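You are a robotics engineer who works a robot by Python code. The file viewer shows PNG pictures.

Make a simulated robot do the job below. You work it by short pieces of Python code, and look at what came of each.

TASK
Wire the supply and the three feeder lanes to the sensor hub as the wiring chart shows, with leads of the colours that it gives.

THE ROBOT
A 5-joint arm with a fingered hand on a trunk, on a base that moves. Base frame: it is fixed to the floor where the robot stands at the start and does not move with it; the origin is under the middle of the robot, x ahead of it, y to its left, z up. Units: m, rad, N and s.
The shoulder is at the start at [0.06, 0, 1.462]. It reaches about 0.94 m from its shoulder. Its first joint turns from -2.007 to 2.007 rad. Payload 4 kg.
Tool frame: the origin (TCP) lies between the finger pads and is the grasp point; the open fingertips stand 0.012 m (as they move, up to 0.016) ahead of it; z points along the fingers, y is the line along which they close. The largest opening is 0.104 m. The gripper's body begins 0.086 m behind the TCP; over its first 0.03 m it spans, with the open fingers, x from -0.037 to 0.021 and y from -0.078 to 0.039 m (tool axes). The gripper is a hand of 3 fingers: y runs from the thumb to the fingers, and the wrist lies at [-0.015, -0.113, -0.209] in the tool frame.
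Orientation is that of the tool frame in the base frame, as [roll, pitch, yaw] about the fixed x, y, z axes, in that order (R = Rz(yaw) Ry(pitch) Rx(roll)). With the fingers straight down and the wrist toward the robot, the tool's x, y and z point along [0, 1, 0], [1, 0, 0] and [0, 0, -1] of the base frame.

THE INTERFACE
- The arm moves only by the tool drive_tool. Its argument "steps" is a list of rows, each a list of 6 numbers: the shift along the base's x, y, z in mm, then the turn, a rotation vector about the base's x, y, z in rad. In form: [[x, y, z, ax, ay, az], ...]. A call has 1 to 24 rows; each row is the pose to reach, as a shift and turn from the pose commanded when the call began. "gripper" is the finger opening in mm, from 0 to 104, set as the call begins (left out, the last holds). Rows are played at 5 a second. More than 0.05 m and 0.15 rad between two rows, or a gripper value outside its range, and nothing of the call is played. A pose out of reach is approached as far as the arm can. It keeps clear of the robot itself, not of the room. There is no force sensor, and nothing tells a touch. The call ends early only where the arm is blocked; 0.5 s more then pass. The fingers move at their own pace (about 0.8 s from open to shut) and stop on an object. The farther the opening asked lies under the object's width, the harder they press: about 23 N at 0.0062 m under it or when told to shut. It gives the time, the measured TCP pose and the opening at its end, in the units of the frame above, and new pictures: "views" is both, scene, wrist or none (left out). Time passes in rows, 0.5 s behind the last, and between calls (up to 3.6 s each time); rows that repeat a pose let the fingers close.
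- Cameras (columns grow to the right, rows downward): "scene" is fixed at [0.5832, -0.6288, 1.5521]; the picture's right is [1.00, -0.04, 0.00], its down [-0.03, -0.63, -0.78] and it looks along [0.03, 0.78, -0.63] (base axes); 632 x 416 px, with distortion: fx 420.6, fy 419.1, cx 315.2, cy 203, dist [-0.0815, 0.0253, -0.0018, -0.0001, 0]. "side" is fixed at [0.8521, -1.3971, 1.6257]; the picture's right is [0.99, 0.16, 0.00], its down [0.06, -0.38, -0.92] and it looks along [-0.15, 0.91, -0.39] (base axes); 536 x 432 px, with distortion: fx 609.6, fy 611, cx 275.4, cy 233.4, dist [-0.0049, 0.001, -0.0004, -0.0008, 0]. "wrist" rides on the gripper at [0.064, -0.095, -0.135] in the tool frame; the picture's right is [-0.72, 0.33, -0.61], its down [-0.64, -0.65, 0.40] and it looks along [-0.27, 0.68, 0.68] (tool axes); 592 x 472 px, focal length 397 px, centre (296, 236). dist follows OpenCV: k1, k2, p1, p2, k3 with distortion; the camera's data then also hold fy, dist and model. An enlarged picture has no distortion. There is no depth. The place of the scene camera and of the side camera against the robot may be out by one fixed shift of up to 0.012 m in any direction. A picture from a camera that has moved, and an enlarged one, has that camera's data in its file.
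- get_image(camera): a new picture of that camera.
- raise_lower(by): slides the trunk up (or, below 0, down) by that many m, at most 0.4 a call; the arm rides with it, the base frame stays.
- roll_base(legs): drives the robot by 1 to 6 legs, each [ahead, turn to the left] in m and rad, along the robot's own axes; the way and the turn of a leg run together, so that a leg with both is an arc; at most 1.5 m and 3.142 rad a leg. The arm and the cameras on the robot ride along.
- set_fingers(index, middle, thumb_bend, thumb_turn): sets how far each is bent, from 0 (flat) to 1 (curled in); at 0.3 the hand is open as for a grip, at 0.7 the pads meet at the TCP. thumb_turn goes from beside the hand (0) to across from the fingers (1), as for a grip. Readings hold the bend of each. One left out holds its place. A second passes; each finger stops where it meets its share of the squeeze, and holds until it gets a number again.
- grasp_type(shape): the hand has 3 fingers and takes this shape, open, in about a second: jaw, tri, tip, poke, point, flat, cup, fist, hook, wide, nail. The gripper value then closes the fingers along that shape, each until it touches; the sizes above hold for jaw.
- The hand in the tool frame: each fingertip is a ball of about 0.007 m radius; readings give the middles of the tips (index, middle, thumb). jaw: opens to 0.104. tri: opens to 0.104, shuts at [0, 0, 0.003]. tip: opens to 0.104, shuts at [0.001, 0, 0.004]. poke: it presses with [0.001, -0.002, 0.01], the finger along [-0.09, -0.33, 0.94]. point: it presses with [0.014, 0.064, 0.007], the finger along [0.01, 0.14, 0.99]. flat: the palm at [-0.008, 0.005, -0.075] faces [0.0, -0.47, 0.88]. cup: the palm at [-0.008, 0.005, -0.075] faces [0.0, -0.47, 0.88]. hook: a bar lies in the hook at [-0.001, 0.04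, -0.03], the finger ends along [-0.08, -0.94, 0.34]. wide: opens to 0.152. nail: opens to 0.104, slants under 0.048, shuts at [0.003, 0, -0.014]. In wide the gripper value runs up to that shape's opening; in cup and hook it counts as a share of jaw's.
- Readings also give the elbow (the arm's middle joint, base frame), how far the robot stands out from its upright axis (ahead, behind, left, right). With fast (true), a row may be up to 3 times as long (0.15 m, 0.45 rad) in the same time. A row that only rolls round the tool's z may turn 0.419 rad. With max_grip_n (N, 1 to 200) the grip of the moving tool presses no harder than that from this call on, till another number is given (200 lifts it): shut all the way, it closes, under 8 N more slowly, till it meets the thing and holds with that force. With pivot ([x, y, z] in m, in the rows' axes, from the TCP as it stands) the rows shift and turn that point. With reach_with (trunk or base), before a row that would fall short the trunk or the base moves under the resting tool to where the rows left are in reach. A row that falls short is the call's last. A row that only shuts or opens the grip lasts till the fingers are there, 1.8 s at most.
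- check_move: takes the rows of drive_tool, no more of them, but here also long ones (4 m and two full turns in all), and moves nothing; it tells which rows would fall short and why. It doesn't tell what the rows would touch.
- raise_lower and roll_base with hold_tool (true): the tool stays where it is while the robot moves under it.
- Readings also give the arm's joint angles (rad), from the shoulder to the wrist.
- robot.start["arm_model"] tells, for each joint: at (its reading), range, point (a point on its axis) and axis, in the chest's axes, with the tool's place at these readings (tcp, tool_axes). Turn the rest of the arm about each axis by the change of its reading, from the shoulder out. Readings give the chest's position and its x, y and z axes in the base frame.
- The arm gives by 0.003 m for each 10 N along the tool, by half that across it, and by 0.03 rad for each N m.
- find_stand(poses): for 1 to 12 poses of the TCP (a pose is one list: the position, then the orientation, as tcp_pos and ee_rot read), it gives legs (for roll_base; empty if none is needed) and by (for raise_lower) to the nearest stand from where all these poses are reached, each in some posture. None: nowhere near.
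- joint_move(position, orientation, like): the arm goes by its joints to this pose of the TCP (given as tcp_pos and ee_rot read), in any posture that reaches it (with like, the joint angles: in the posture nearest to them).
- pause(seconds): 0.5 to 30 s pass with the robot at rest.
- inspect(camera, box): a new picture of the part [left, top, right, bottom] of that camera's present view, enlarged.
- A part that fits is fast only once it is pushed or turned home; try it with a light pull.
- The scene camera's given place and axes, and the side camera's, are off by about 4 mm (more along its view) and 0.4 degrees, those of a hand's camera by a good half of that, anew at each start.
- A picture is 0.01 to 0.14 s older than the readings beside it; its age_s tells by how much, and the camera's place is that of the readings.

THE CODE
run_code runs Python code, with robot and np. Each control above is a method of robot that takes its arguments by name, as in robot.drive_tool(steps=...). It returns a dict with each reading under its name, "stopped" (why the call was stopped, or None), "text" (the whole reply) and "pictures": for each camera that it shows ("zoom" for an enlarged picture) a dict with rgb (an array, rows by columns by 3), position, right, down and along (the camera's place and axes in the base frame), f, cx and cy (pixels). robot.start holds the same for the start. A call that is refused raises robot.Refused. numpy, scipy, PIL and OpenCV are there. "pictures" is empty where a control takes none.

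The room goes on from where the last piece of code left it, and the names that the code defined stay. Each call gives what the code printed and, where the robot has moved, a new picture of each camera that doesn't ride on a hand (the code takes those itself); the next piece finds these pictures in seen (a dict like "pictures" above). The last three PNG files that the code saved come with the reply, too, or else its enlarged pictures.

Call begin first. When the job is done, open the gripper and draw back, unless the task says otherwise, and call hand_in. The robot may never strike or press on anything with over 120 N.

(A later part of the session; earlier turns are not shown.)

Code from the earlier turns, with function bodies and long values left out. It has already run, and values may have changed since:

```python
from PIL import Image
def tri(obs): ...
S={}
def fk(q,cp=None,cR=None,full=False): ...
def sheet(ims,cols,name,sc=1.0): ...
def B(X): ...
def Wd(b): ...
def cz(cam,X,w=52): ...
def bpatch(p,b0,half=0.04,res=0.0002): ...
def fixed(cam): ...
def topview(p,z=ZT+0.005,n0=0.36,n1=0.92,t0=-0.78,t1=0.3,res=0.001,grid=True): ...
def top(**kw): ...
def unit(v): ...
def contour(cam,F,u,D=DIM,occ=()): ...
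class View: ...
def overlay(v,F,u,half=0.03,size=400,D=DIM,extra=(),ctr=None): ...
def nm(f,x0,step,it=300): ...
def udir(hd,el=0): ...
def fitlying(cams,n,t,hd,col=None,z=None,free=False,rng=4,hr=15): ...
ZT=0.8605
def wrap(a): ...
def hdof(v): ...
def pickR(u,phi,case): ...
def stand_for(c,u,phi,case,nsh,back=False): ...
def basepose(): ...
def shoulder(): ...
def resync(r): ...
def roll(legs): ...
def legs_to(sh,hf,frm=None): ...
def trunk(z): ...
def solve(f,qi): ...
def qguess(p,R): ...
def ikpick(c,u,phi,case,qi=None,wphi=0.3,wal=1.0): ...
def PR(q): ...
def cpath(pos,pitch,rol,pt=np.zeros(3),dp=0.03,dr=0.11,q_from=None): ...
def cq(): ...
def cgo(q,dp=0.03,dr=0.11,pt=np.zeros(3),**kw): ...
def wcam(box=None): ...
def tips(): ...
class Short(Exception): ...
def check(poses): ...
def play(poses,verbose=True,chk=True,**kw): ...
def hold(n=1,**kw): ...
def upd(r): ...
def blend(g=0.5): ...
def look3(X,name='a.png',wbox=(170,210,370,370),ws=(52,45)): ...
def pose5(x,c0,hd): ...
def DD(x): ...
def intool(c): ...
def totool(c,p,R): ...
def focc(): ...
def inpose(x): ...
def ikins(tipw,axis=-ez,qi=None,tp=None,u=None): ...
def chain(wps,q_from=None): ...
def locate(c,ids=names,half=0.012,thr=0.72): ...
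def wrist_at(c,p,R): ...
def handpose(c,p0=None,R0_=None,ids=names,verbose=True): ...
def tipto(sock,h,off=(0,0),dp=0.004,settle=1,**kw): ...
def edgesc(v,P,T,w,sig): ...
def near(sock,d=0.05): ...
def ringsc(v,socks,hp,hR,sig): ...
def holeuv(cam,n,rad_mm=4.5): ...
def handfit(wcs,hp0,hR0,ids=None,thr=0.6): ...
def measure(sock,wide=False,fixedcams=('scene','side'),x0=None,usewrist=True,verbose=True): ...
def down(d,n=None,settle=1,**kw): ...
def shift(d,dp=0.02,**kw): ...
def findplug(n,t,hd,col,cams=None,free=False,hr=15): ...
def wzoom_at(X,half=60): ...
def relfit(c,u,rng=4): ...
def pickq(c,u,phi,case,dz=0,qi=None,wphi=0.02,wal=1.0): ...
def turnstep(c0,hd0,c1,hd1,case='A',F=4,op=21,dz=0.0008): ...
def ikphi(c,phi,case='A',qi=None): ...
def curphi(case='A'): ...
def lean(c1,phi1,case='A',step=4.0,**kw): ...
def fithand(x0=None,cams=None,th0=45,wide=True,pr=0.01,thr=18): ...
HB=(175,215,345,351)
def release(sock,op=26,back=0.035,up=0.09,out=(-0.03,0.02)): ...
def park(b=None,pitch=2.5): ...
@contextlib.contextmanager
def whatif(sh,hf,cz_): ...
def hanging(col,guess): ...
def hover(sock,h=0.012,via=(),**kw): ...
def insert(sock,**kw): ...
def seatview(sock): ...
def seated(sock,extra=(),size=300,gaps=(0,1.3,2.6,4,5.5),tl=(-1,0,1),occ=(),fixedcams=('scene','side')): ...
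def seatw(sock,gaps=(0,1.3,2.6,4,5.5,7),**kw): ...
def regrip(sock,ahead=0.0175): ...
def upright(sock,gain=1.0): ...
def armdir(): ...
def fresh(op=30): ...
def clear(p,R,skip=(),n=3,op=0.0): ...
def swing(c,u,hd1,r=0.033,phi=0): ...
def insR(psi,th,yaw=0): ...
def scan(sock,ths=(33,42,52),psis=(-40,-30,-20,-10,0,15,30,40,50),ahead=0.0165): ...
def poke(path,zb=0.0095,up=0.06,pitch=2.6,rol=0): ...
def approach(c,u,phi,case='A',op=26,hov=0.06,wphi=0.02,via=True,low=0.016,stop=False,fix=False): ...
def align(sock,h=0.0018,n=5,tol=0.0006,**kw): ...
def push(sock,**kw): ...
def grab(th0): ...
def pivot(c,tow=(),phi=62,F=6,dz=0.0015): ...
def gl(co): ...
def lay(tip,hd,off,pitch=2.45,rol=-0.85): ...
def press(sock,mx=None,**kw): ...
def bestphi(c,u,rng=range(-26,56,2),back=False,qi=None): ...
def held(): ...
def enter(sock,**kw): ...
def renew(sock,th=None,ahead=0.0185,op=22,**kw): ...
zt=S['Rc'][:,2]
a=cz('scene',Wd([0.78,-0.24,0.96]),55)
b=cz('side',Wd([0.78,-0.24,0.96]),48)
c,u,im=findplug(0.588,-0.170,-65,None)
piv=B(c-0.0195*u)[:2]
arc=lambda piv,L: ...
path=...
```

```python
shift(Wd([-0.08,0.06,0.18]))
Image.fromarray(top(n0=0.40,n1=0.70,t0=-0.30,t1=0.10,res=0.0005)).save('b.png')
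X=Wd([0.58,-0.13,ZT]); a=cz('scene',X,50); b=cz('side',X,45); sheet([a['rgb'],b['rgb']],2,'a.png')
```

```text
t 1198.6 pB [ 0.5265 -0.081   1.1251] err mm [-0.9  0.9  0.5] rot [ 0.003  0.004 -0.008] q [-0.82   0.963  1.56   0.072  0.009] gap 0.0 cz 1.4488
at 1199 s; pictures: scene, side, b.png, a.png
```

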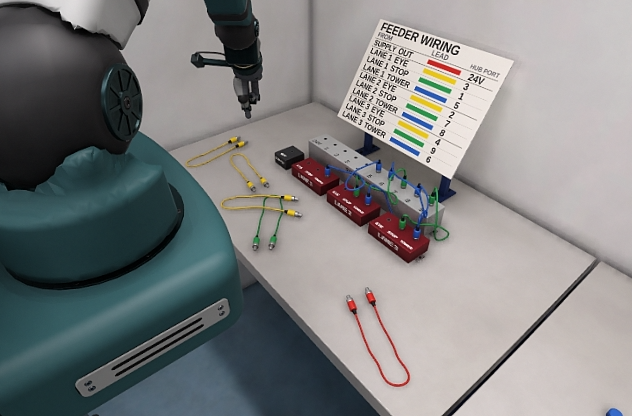

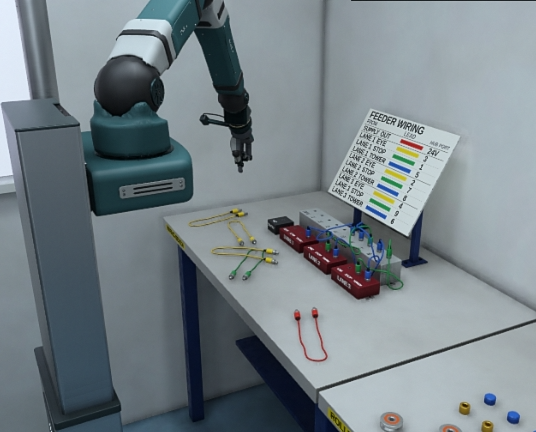

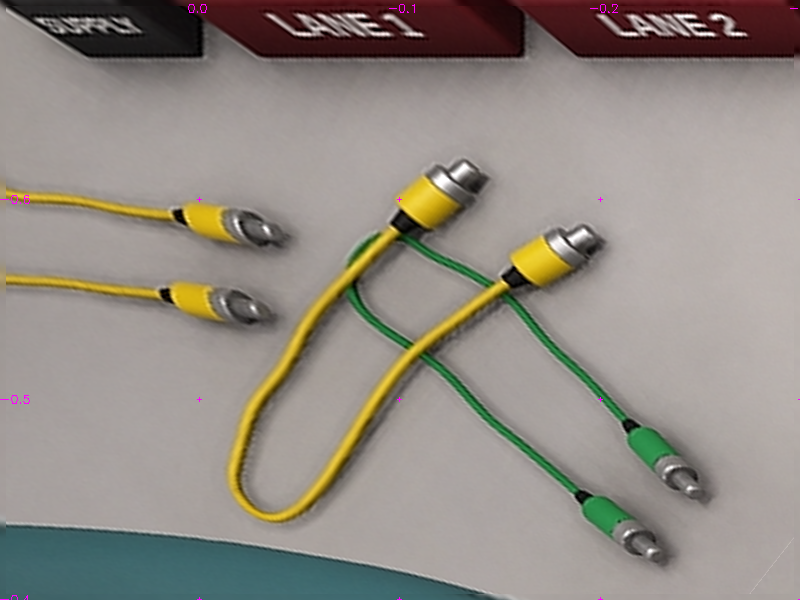

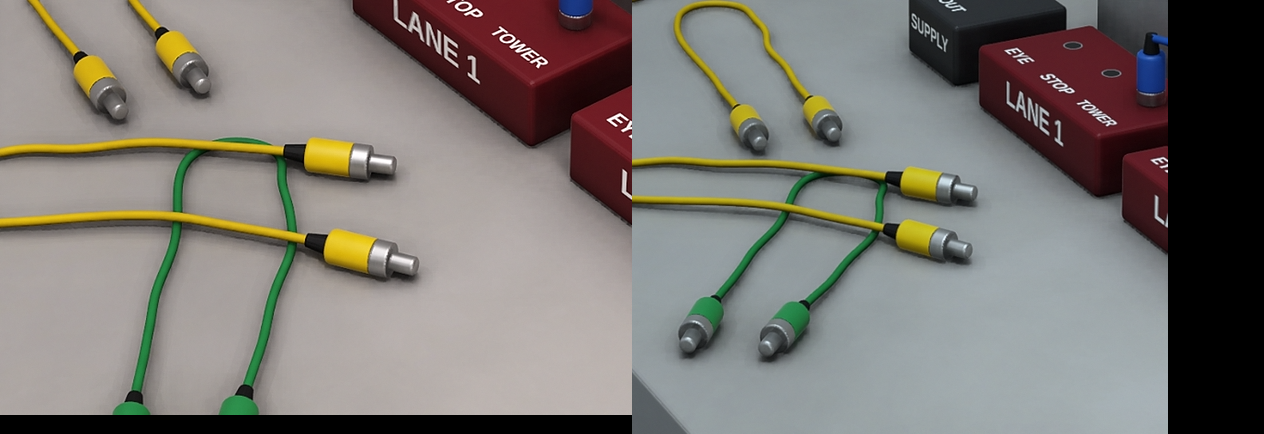

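```python
fresh(26); c,u,im=findplug(0.571,-0.175,-55,'y')
for ph in (6,0,-6):
    q=ikphi(c,ph,'B',ikpick(c,u,ph,'B',wphi=0.02)[0]); p,R=fk(q); print(ph,q,np.degrees(np.arcsin(R[:,1]@u)),clear(p,R,op=0.01,n=2))
c,u,im2=approach(c,u,0,case='B',fix=True)
a=cz('scene',c,50); b=cz('side',c,45); sheet([a['rgb'],b['rgb'],im[0],im2],2,'a.png')
```

```text
plug centre [ 0.5706 -0.1697  0.868 ] hd -58.2 el 0.0 score 0.55
6 [-0.6771  1.583   1.246  -0.3403 -0.1732] -15.829152290330503 [(69, 'mpip', 'lane'), (74, 'mpip', 'lane')]
0 [-0.6659  1.584   1.2457 -0.3338 -0.0003] -7.289324354965897 [(63, 'ipip', 'lane'), (68, 'mpip', 'lane')]
-6 [-0.6555  1.5869  1.2556 -0.3538  0.1727] 1.206264165809734 [(58, 'ipip', 'lane'), (63, 'mpip', 'lane')]
{'mis': -7.3}
 wrist sees offset [ 0.1 -1.3 -0.5] score 0.35
{'mis': -7.7} gap 0.0264 z err 0.1
at 1206 s; pictures: scene, side, a.png
```

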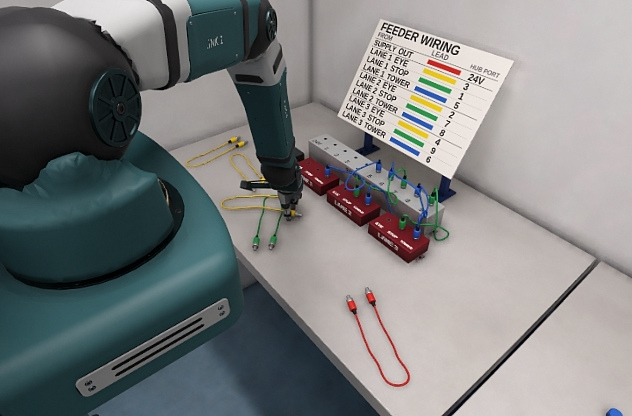

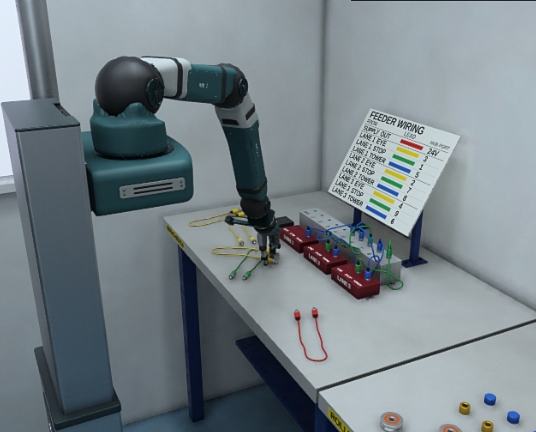

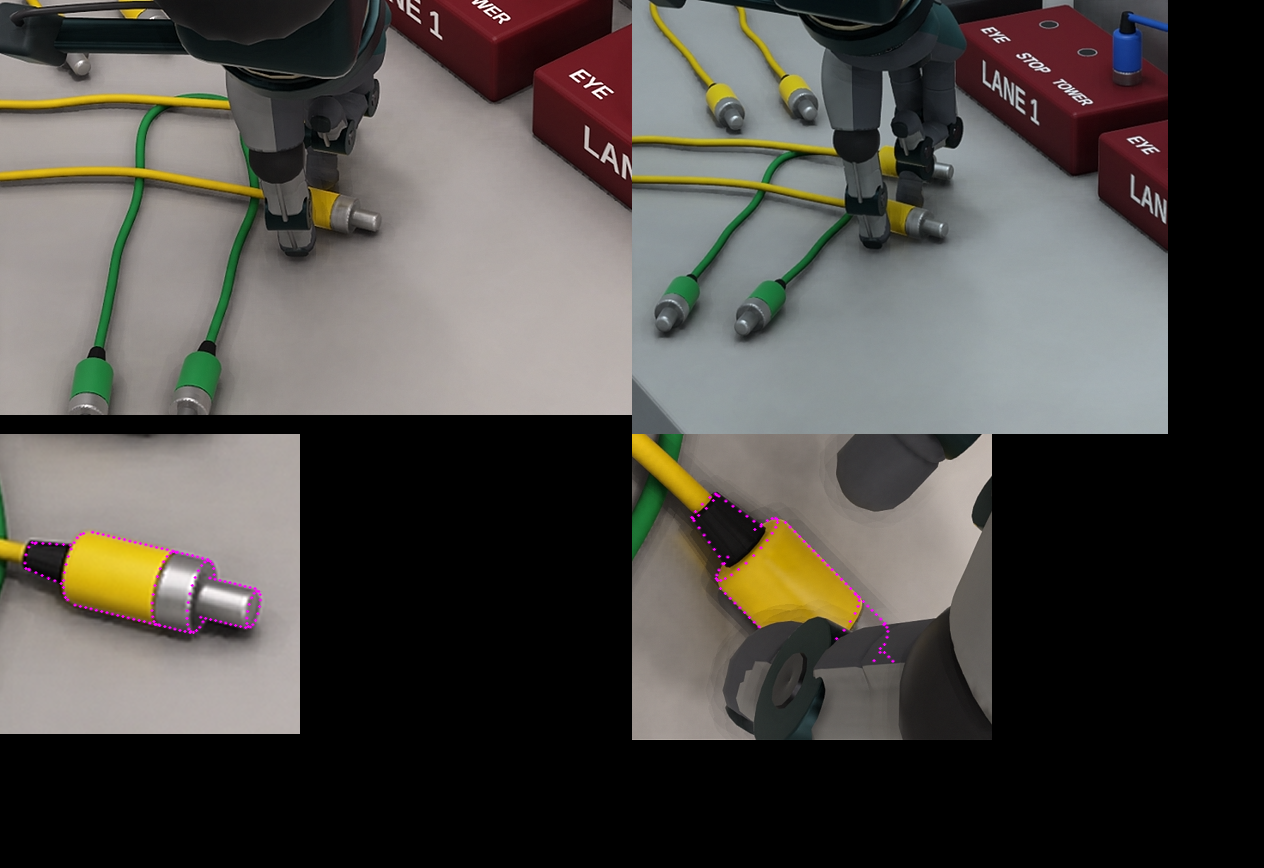

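```python
hold(4,gripper=0,max_grip_n=30); print(np.round(tips()*1000,1),S['gap']); assert held()
shift([0,0,0.03],verbose=False)
play(chain([((0.55,-0.15,1.0),2.45,-0.2,0.025),((0.56,-0.13,1.13),2.4,-0.5,0.025),((0.59,-0.12,1.22),2.35,-0.7,0.02),((0.595,-0.12,1.28),2.35,-0.7,0.012)]))
X=Wd([0.58,-0.13,1.05]); a=cz('scene',X,150); b=cz('side',X,110); sheet([a['rgb'],b['rgb'],wcam(HB)['rgb']],2,'a.png')
```

```text
[[  1.1  10.7   3.3]
 [ -9.2  -2.5 -49.7]
 [  0.2 -11.5   3.4]] 0.0103
t 1213.9 pB [ 0.5949 -0.1208  1.2808] err mm [-0.1 -0.8  0.8] rot [-0.007  0.004 -0.   ] q [-0.744  0.637  1.728 -0.01  -0.698] gap 0.0086 cz 1.4488
at 1214 s; pictures: scene, side, a.png
```

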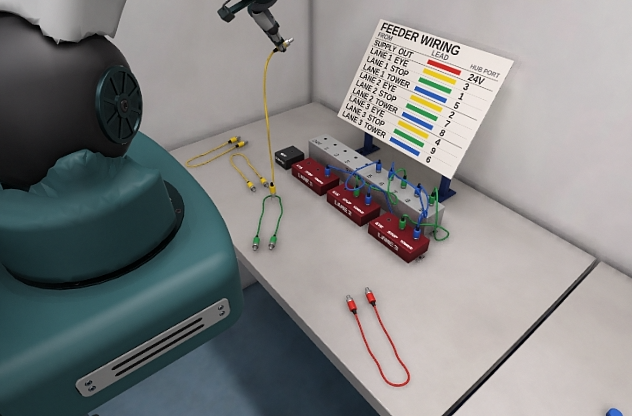

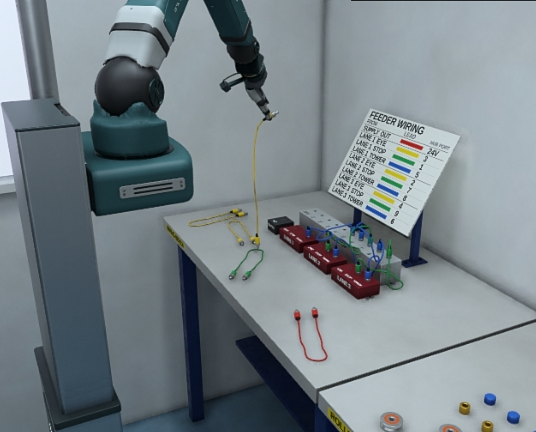

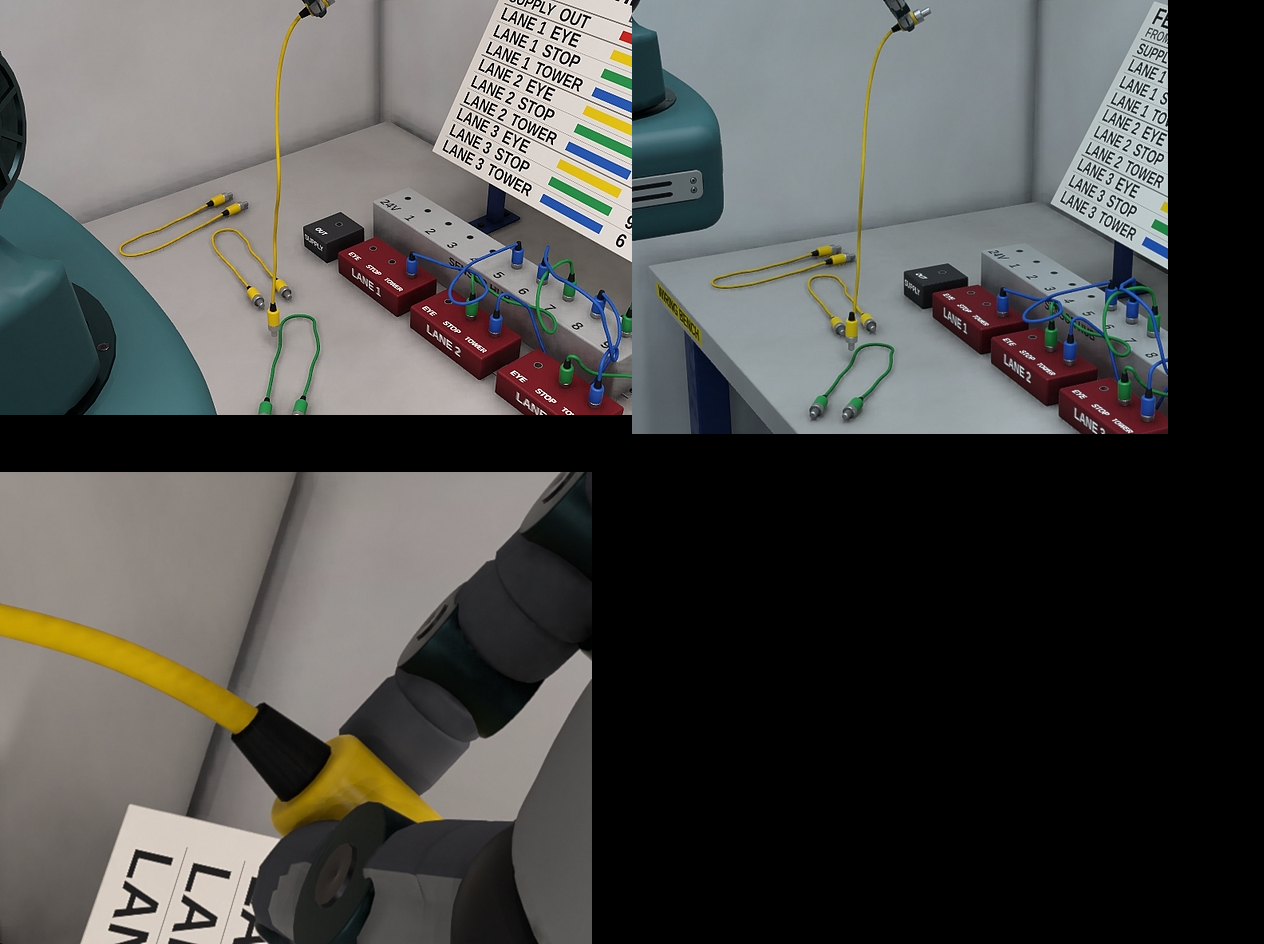

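```python
play(chain([((0.595,-0.12,1.325),2.35,-0.7,0.008),((0.63,-0.27,1.32),2.35,-0.7,0.012)])); hold(8)
X=Wd([0.59,-0.25,0.92]); a=cz('scene',X,70); b=cz('side',X,60); sheet([a['rgb'],b['rgb']],2,'a.png')
```

```text
t 1222.4 pB [ 0.6291 -0.2688  1.3202] err mm [-0.9  1.2  0.2] rot [-0.001  0.007 -0.003] q [-0.517  0.424  1.953 -0.024 -0.691] gap 0.0086 cz 1.4488
at 1225 s; pictures: scene, side, a.png
```

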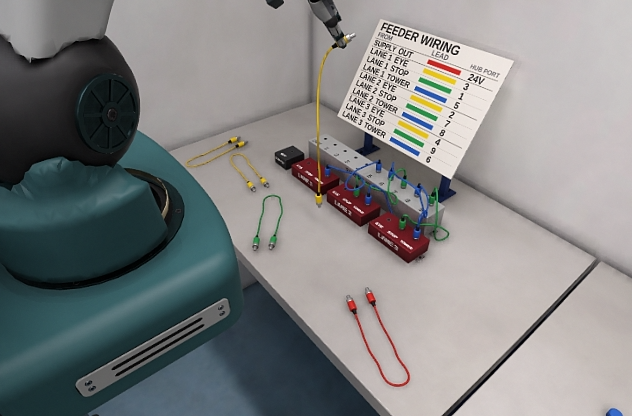

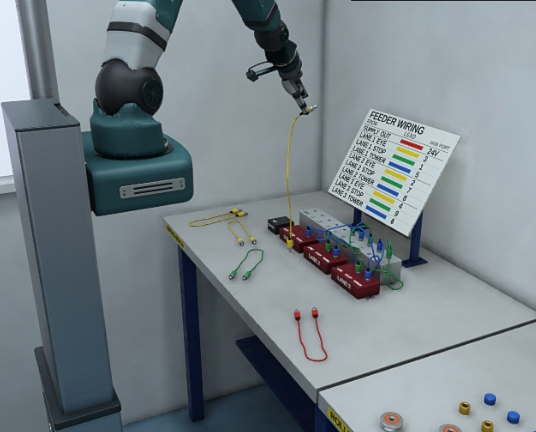

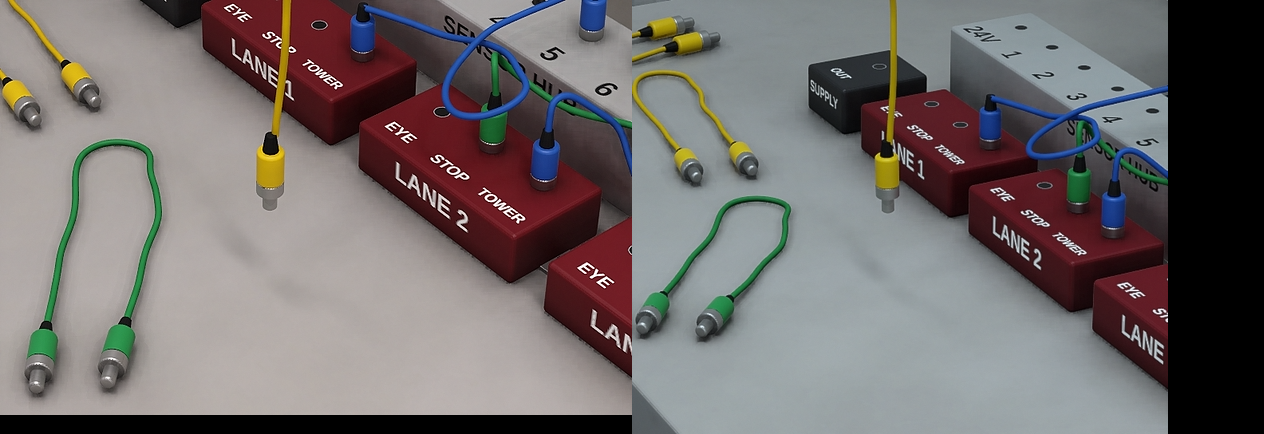

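```python
X,e=tri([(a,(269,207)),(b,(255,210))]); off=B(X-S['pc']); print(B(X),e,'off',off)
off=np.array([-0.043,0.018,off[2]]) if e[0]>3 else off
play(chain([(np.array([0.607,-0.125,ZT+0.035])-off,2.35,-0.7,0.012)]),verbose=False); hold(8)
lay((0.607,-0.125),86,off,pitch=2.35,rol=-0.7); p1=B(S['pc'])
play(chain([((0.615,-0.385,1.05),2.4,-0.4,0.02),((0.605,-0.50,0.92),2.48,-0.1,0.02),((0.60,-0.535,0.875),2.5,0,0.01)]))
X=Wd([0.6,-0.33,0.87]); a=cz('scene',X,110); b=cz('side',X,90); sheet([a['rgb'],b['rgb']],2,'a.png')
```

```text
[ 0.5864 -0.2248  0.9108] [7.84, 7.84] off [-0.0436  0.0452 -0.4092]
t 1240.6 pB [ 0.6439 -0.2432  1.1859] err mm [ 0.8 -0.4  1.2] rot [-0.005  0.005 -0.004] q [-0.543  0.77   1.848 -0.26  -0.695] gap 0.0085 cz 1.4488
t 1246.5 pB [ 0.5989 -0.5352  0.8755] err mm [-1.1 -0.2  0.5] rot [-0.001  0.009  0.001] q [-0.002  1.484  1.682 -0.661  0.005] gap 0.0085 cz 1.4493
at 1247 s; pictures: scene, side, a.png
```

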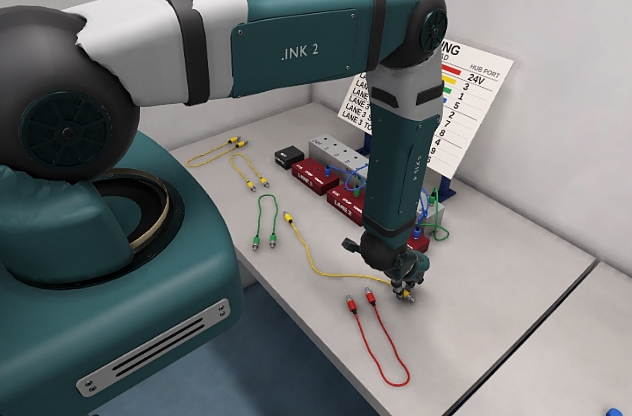

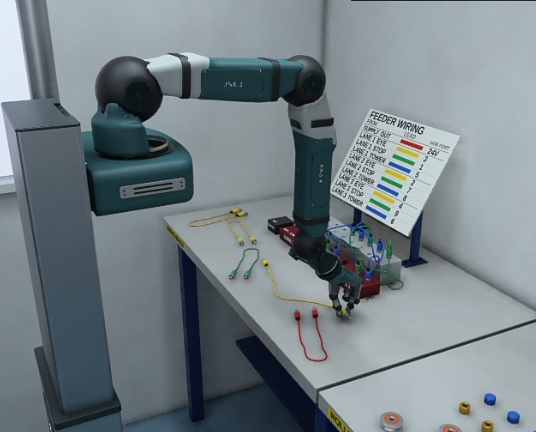

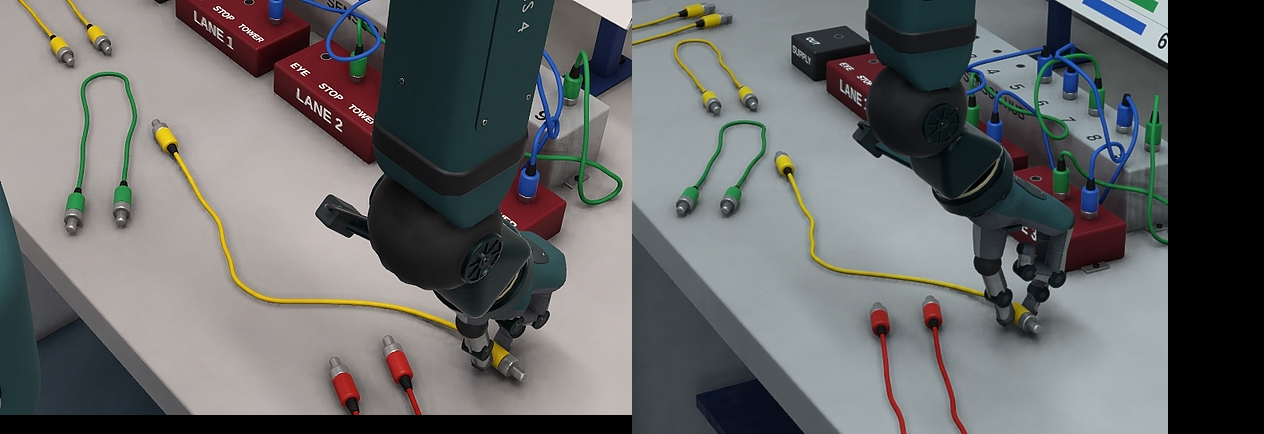

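```python
shift([0,0,-0.004],dp=0.004,verbose=False); hold(3,gripper=28); shift([0,0,0.06],verbose=False); play(chain([((0.58,-0.45,1.05),2.4,0.2)]),verbose=False)
X=tri([(a,(164,140)),(b,(783-632,165))])[0]; print(B(X)); c,u,im2=findplug(*B(X)[:2],75,None,hr=24)
ph=bestphi(c,u,range(20,60,2)); sheet(im2,2,'a.png'); Image.fromarray(top(n0=0.38,n1=0.8,t0=-0.65,t1=0.05)).save('b.png')
```

```text
[ 0.5495 -0.1824  0.8691]
plug centre [ 0.5516 -0.1836  0.868 ] hd 77.1 el 0.0 score 0.52
best phi (np.float64(1.3127906348363643), 58, array([-0.6247,  1.8454,  1.2914, -1.1289,  1.2109]), [(77, 'ipip', 'lane')])
at 1252 s; pictures: scene, side, a.png, b.png
```

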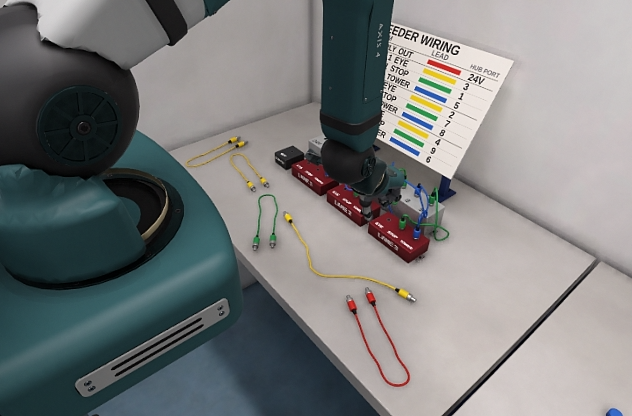

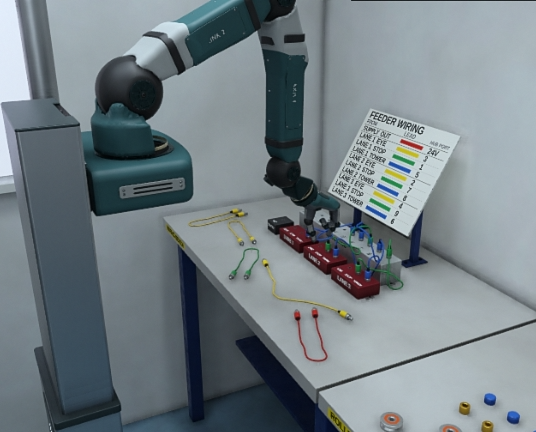

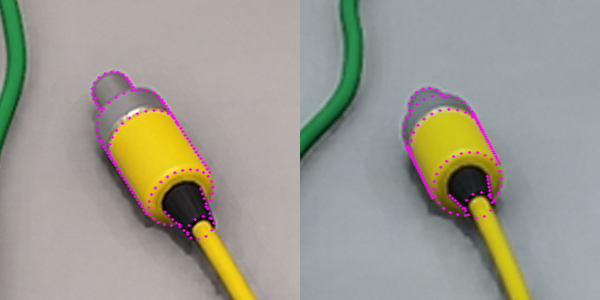

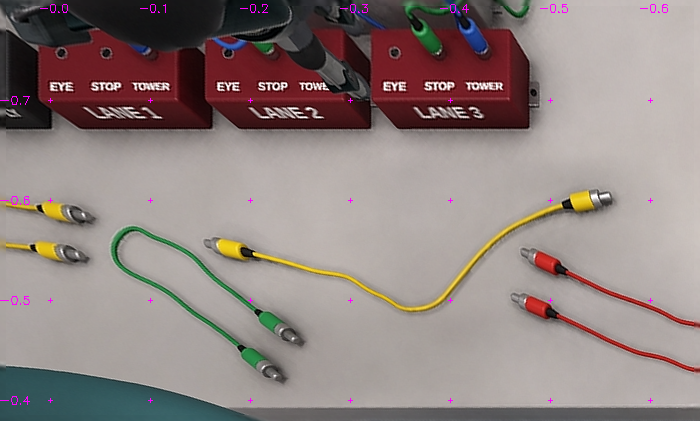

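```python
fresh(26); c,u,im2=approach(c,u,50,op=24,fix=True)
im=grab(40)
a=cz('scene',c,50); b=cz('side',c,45); sheet([a['rgb'],b['rgb'],im2]+im,2,'a.png')
```

```text
{'mis': 4.2}
 wrist sees offset [ 0.2 -0.4  0.3] score 0.38
{'mis': 3.9} gap 0.0227 z err 1.8
grip gap 0.0065 [[2.0, 10.2, 4.4], [1.8, -12.2, 2.6]]
in hand: ahead 14.8 side -0.4 y -1.1 theta 39.3 yaw 1.0 score 0.43 gap 0.0065
at 1263 s; pictures: scene, side, a.png
```

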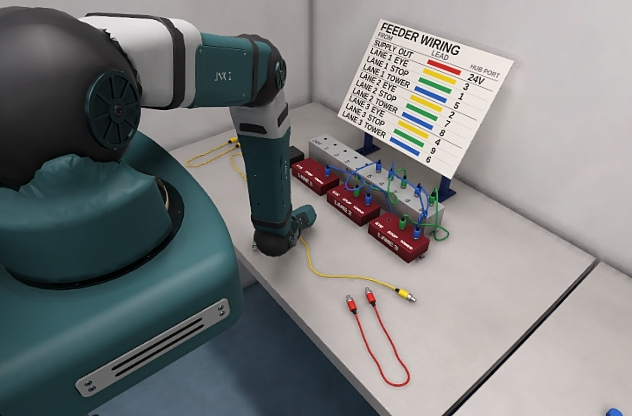

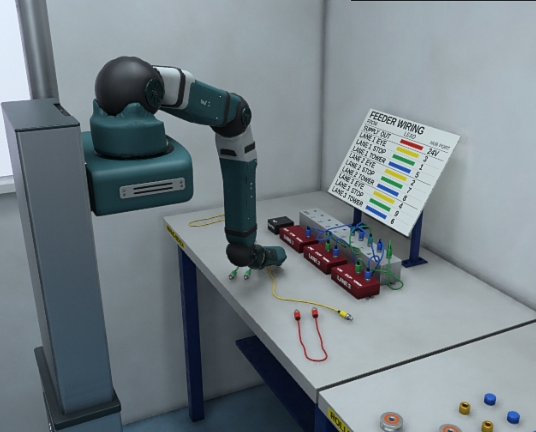

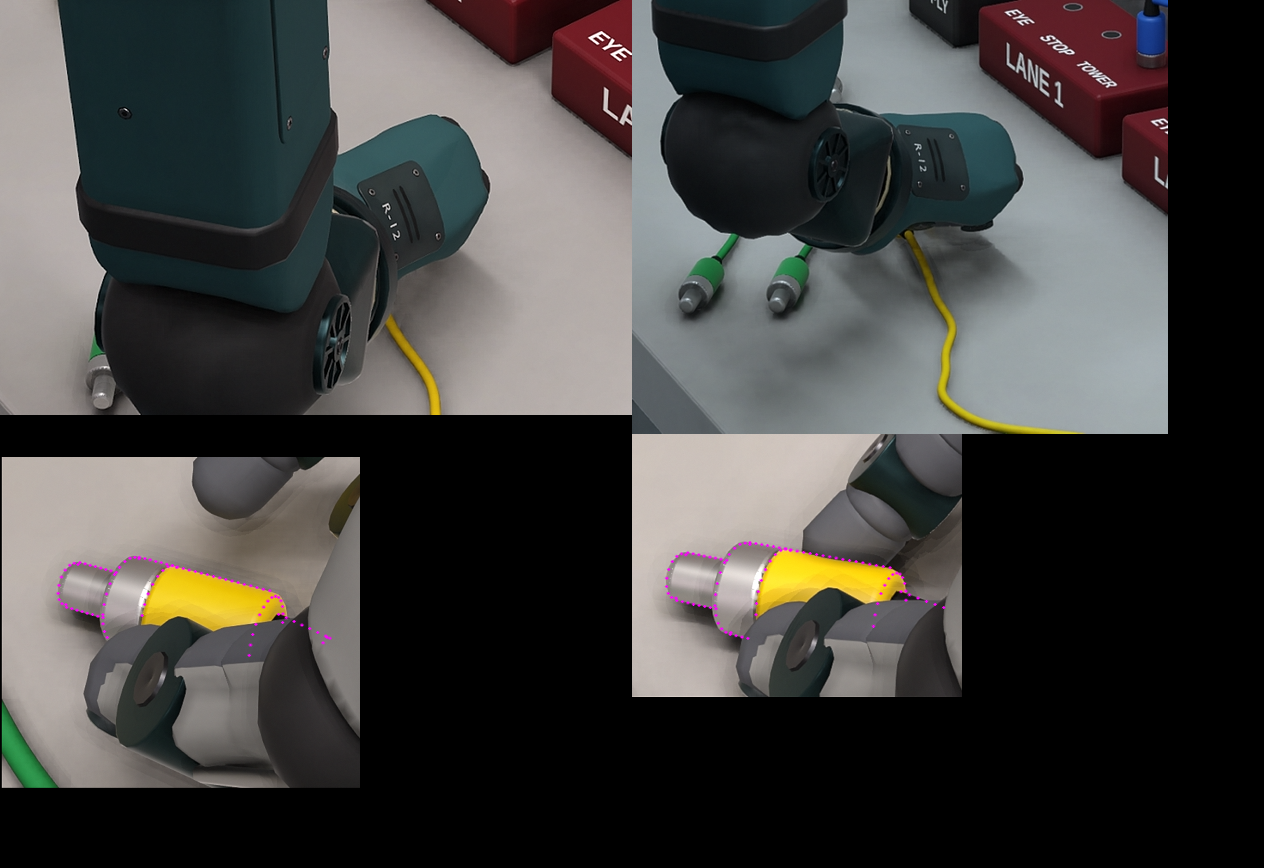

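```python
shift([0,0,0.03],verbose=False)
play(chain([((0.56,-0.23,1.0),2.2,0.6),((0.58,-0.38,1.13),2.4,-0.1),((0.585,-0.50,1.21),2.55,-0.6,0.02),((0.58,-0.52,1.275),2.55,-0.85,0.012),((0.57,-0.25,1.27),2.5,-0.85,0.015)])); hold(6)
im=fithand(S['hx'],thr=12)
X=Wd([0.59,-0.25,0.92]); a=cz('scene',X,70); b=cz('side',X,60); sheet([a['rgb'],b['rgb']]+im,2,'a.png')
```

```text
t 1274.8 pB [ 0.5697 -0.2495  1.2697] err mm [-0.3  0.5 -0.3] rot [-0.002 -0.001 -0.001] q [-0.611  0.468  2.012  0.023 -0.85 ] gap 0.0065 cz 1.4501
in hand: ahead 16.1 side -1.0 y -1.6 theta 46.0 yaw 1.3 score 0.35 gap 0.0065
at 1280 s; pictures: scene, side, a.png
```

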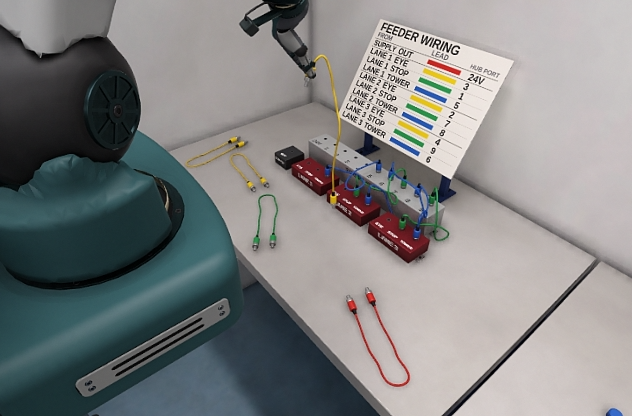

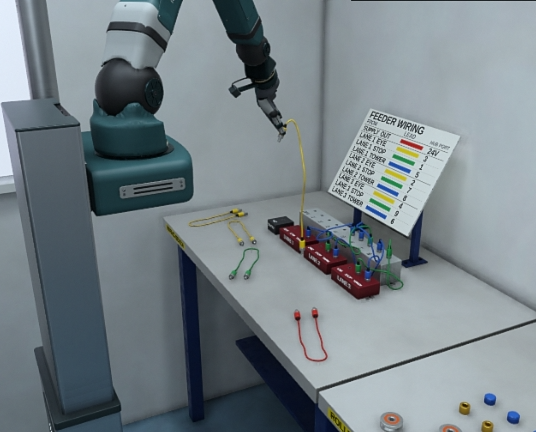

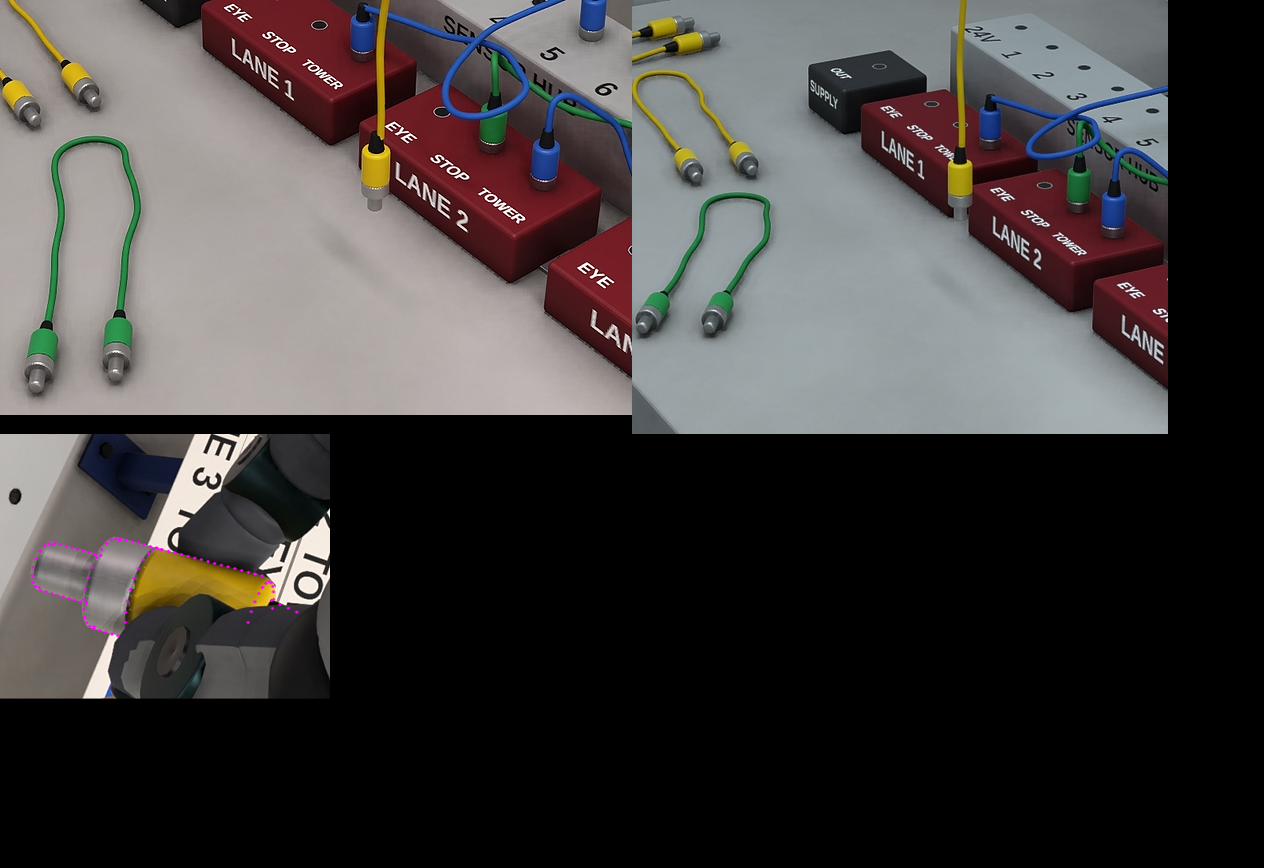

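```python
X,e=tri([(a,(375,207)),(b,(329,218))]); off=B(X-S['pc']); print(B(X),e,'off',off)
play(chain([(np.array([0.575,-0.225,ZT+0.03])-off,2.5,-0.85,0.012)]),verbose=False); hold(4)
lay((0.575,-0.225),88,off,pitch=2.5,rol=-0.85)
im=hover('3E',via=[((0.60,-0.37,1.06),2.35,-0.85,0.02),((0.68,-0.38,1.02),2.25,-0.9,0.02)])
X=Wd([0.67,-0.34,0.92]); a=cz('scene',X,80); b=cz('side',X,70); sheet(im,3,'a.png'); sheet([a['rgb'],b['rgb']],2,'b.png'); print(clear(S['pc'],S['Rc']))
```

```text
[ 0.622  -0.2665  0.9169] [3.32, 3.32] off [ 0.052  -0.0165 -0.3531]
t 1294.1 pB [ 0.5204 -0.3072  1.1283] err mm [ 0.9  1.3 -0.3] rot [-0.006  0.001  0.001] q [-0.576  0.728  2.211 -0.433 -0.85 ] gap 0.0074 cz 1.4484
in hand: ahead 16.4 side -1.3 y -1.2 theta 53.5 yaw -1.7 score 0.42 gap 0.0063
 holes 3 [('3E', 0.77, 0.08), ('3E', 0.8, 0.05)] sd [0.48 0.11 0.21]
ahead 16.0 side -1.3 y -1.2 th 53.6 yaw -2.5 scores [0.34 0.27 0.33] hand-cmd [2.3 2.9 0.4] | TIP [-0.87  0.73 12.25] tilt [-0.6 -0.6] gap 0.0063
[(21, 'ttip', '3S'), (25, 'ipip', '2T'), (33, 'ttip', 'lane')]
at 1300 s; pictures: scene, side, a.png, b.png
```

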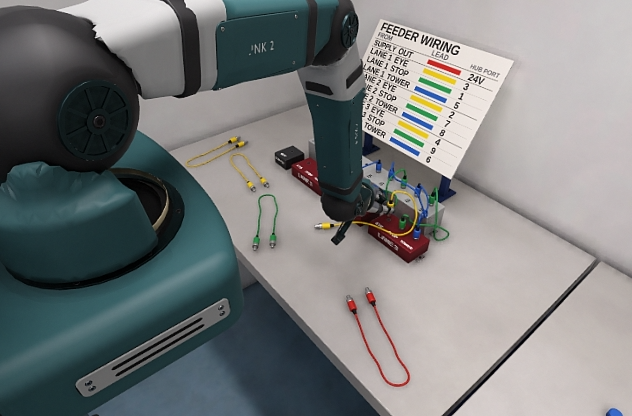

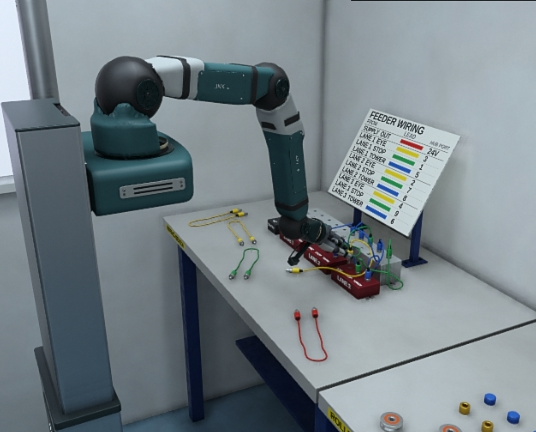

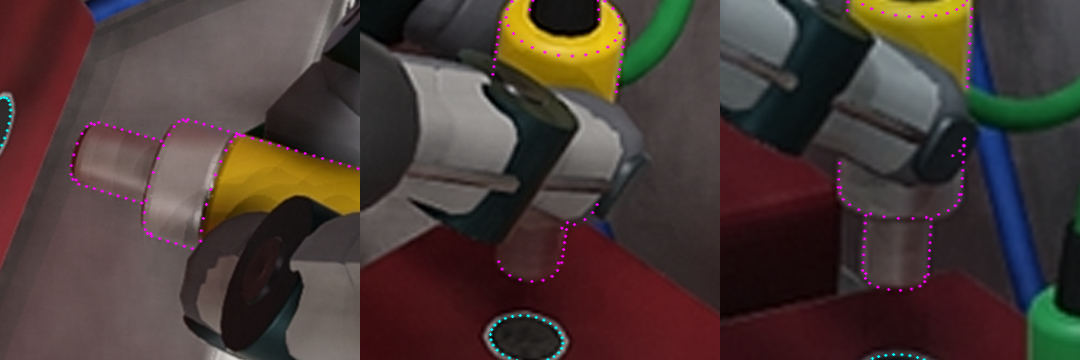

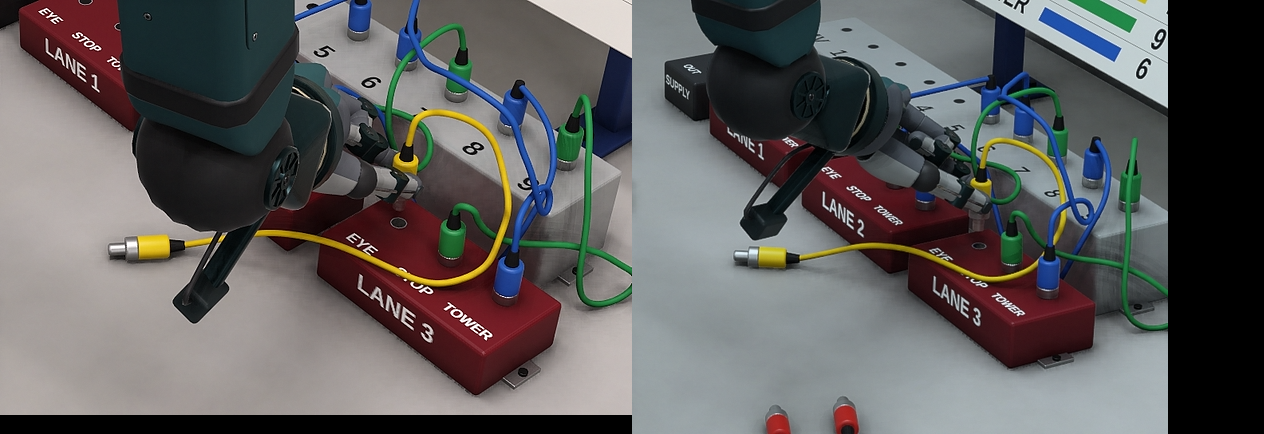

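```python
def plug(sock,th=None,always=False,**kw):
    ok,im=align(sock,**kw)
    if not ok: print('not aligned'); return False,im
    ok,im2=enter(sock,**kw); im+=im2
    if not ok: return False,im
    t_=tips()
    if always or t_[0,1]-t_[2,1]<0.019 or S['hx'][0]<15.5:
        im2=renew(sock,th=th,**kw); im+=im2[-3:]; assert held(),'regrip failed'
    ok,im2=press(sock,**kw); print('inserted',ok); return ok,im+im2
ok,im=plug('3E',th=47,always=True); sheet(im,3,'a.png',0.85)
```

```text
holes 2 [('3E', 0.68, 0.03)] sd [0.51 0.14 0.22]
ahead 16.0 side -1.4 y -1.2 th 53.9 yaw -2.6 scores [0.3  0.24 0.28] hand-cmd [2.1 2.7 1.1] | TIP [-0.23 -0.49  2.46] tilt [-0.3 -0.6] gap 0.0063
3E collar gap mm 9.33 tilt 1.1 -2.5 off -0.1 -0.5 score 0.23
 holes 1 hand-cmd [1.5 1.8 1.2] tips [[1.0, 8.3, 4.0], [-0.5, -10.4, 1.6]]
3E collar gap mm 6.66 tilt -0.1 -2.8 off -0.0 0.2 score 0.22
 holes 1 hand-cmd [2.1 3.2 2.9] tips [[1.0, 8.3, 4.0], [-0.2, -9.0, 2.3]]
3E collar gap mm 6.42 tilt 0.7 -3.1 off 0.2 -0.3 score 0.31
 holes 1 hand-cmd [1.3 1.7 1.1] tips [[0.2, 19.2, 5.2], [0.4, -18.6, 3.0]]
3E collar gap mm 6.22 tilt -0.7 -4.3 off 0.0 -0.0 score 0.15
 holes 2 hand-cmd [-2.3 -1.7 -0.6] tips [[0.9, 8.6, 4.3], [0.1, -12.3, 3.3]]
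3E collar gap mm 4.54 tilt -1.1 -5.0 off 0.0 0.1 score 0.18
 holes 1 hand-cmd [-2.7 -1.9  5.7] tips [[1.5, 9.8, 4.4], [-0.8, -12.1, 2.7]]
3E collar gap mm 4.14 tilt 1.0 -1.8 off -0.2 0.2 score 0.17
 holes 1 hand-cmd [-1.8 -0.6  8.7] tips [[1.4, 10.8, 5.9], [-0.8, -12.1, 2.7]]
3E collar gap mm -0.22 tilt -0.2 -1.0 off -0.1 0.3 score 0.18
 holes 1 hand-cmd [-1.1 -0.8  9.4] tips [[1.4, 10.8, 5.9], [-1.1, -11.0, 2.0]]
lag 7.7 total 15.0
inserted True
at 1316 s; pictures: scene, side, a.png
```

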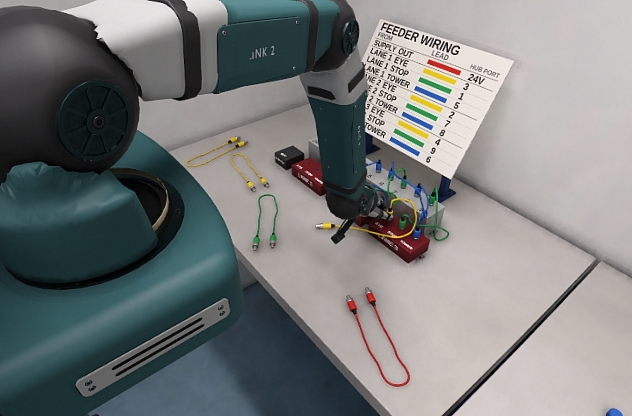

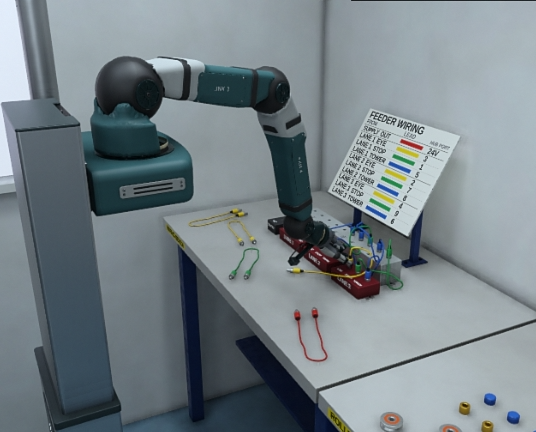

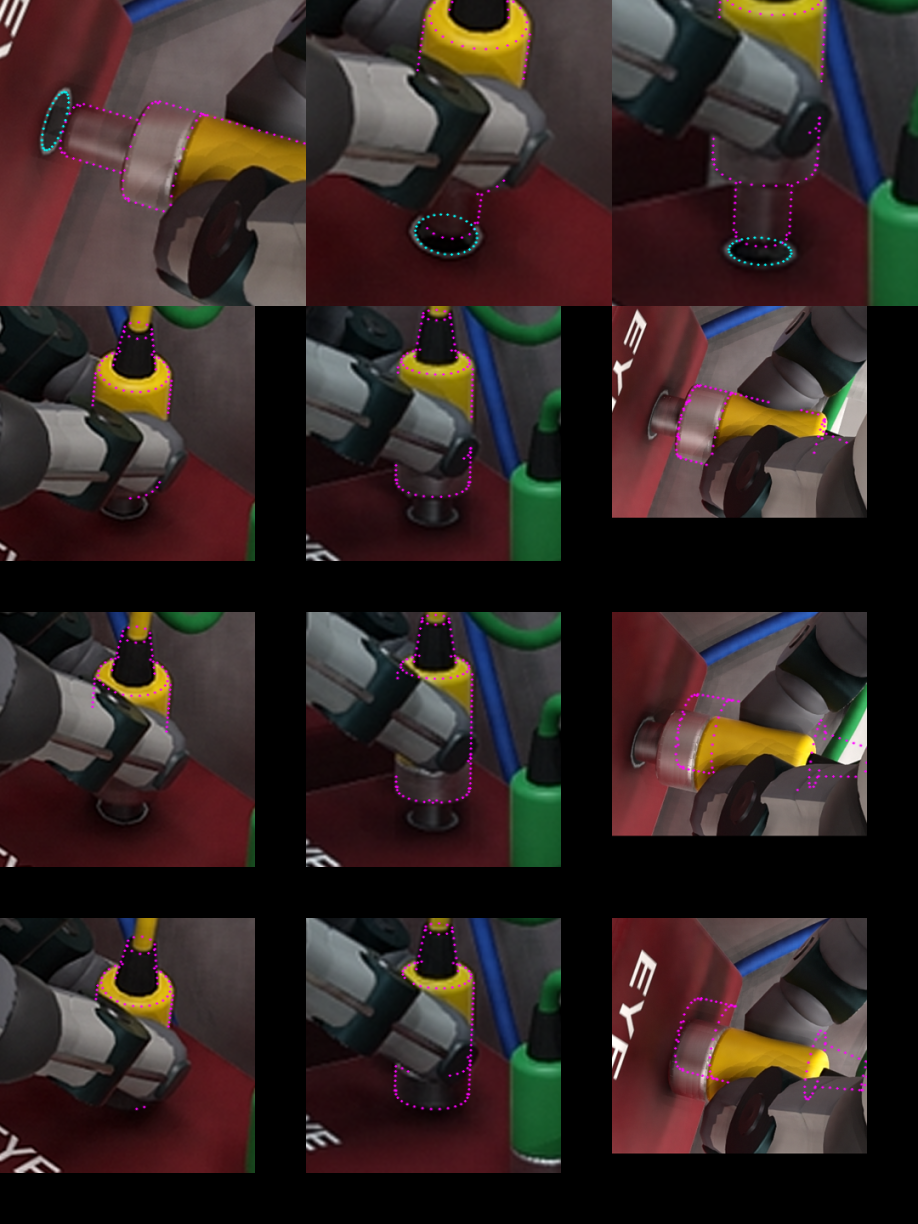

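```python
S['bias']=np.array([0,0,0.001])+Wd([0.0015,0.002,0])
hold(2,gripper=22); w_=wcam(HB)['rgb']; release('3E',op=22,back=0.03,up=0.10,out=(-0.04,0.01)); im=seated('3E')
X=Wd([0.65,-0.32,0.9]); a=cz('scene',X,70); b=cz('side',X,60); sheet(im+[w_],3,'a.png'); sheet([a['rgb'],b['rgb']],2,'b.png')
```

```text
3E collar gap mm 0.72 tilt 1.9 1.1 off 0.1 0.1 score 0.46
at 1320 s; pictures: scene, side, a.png, b.png
```

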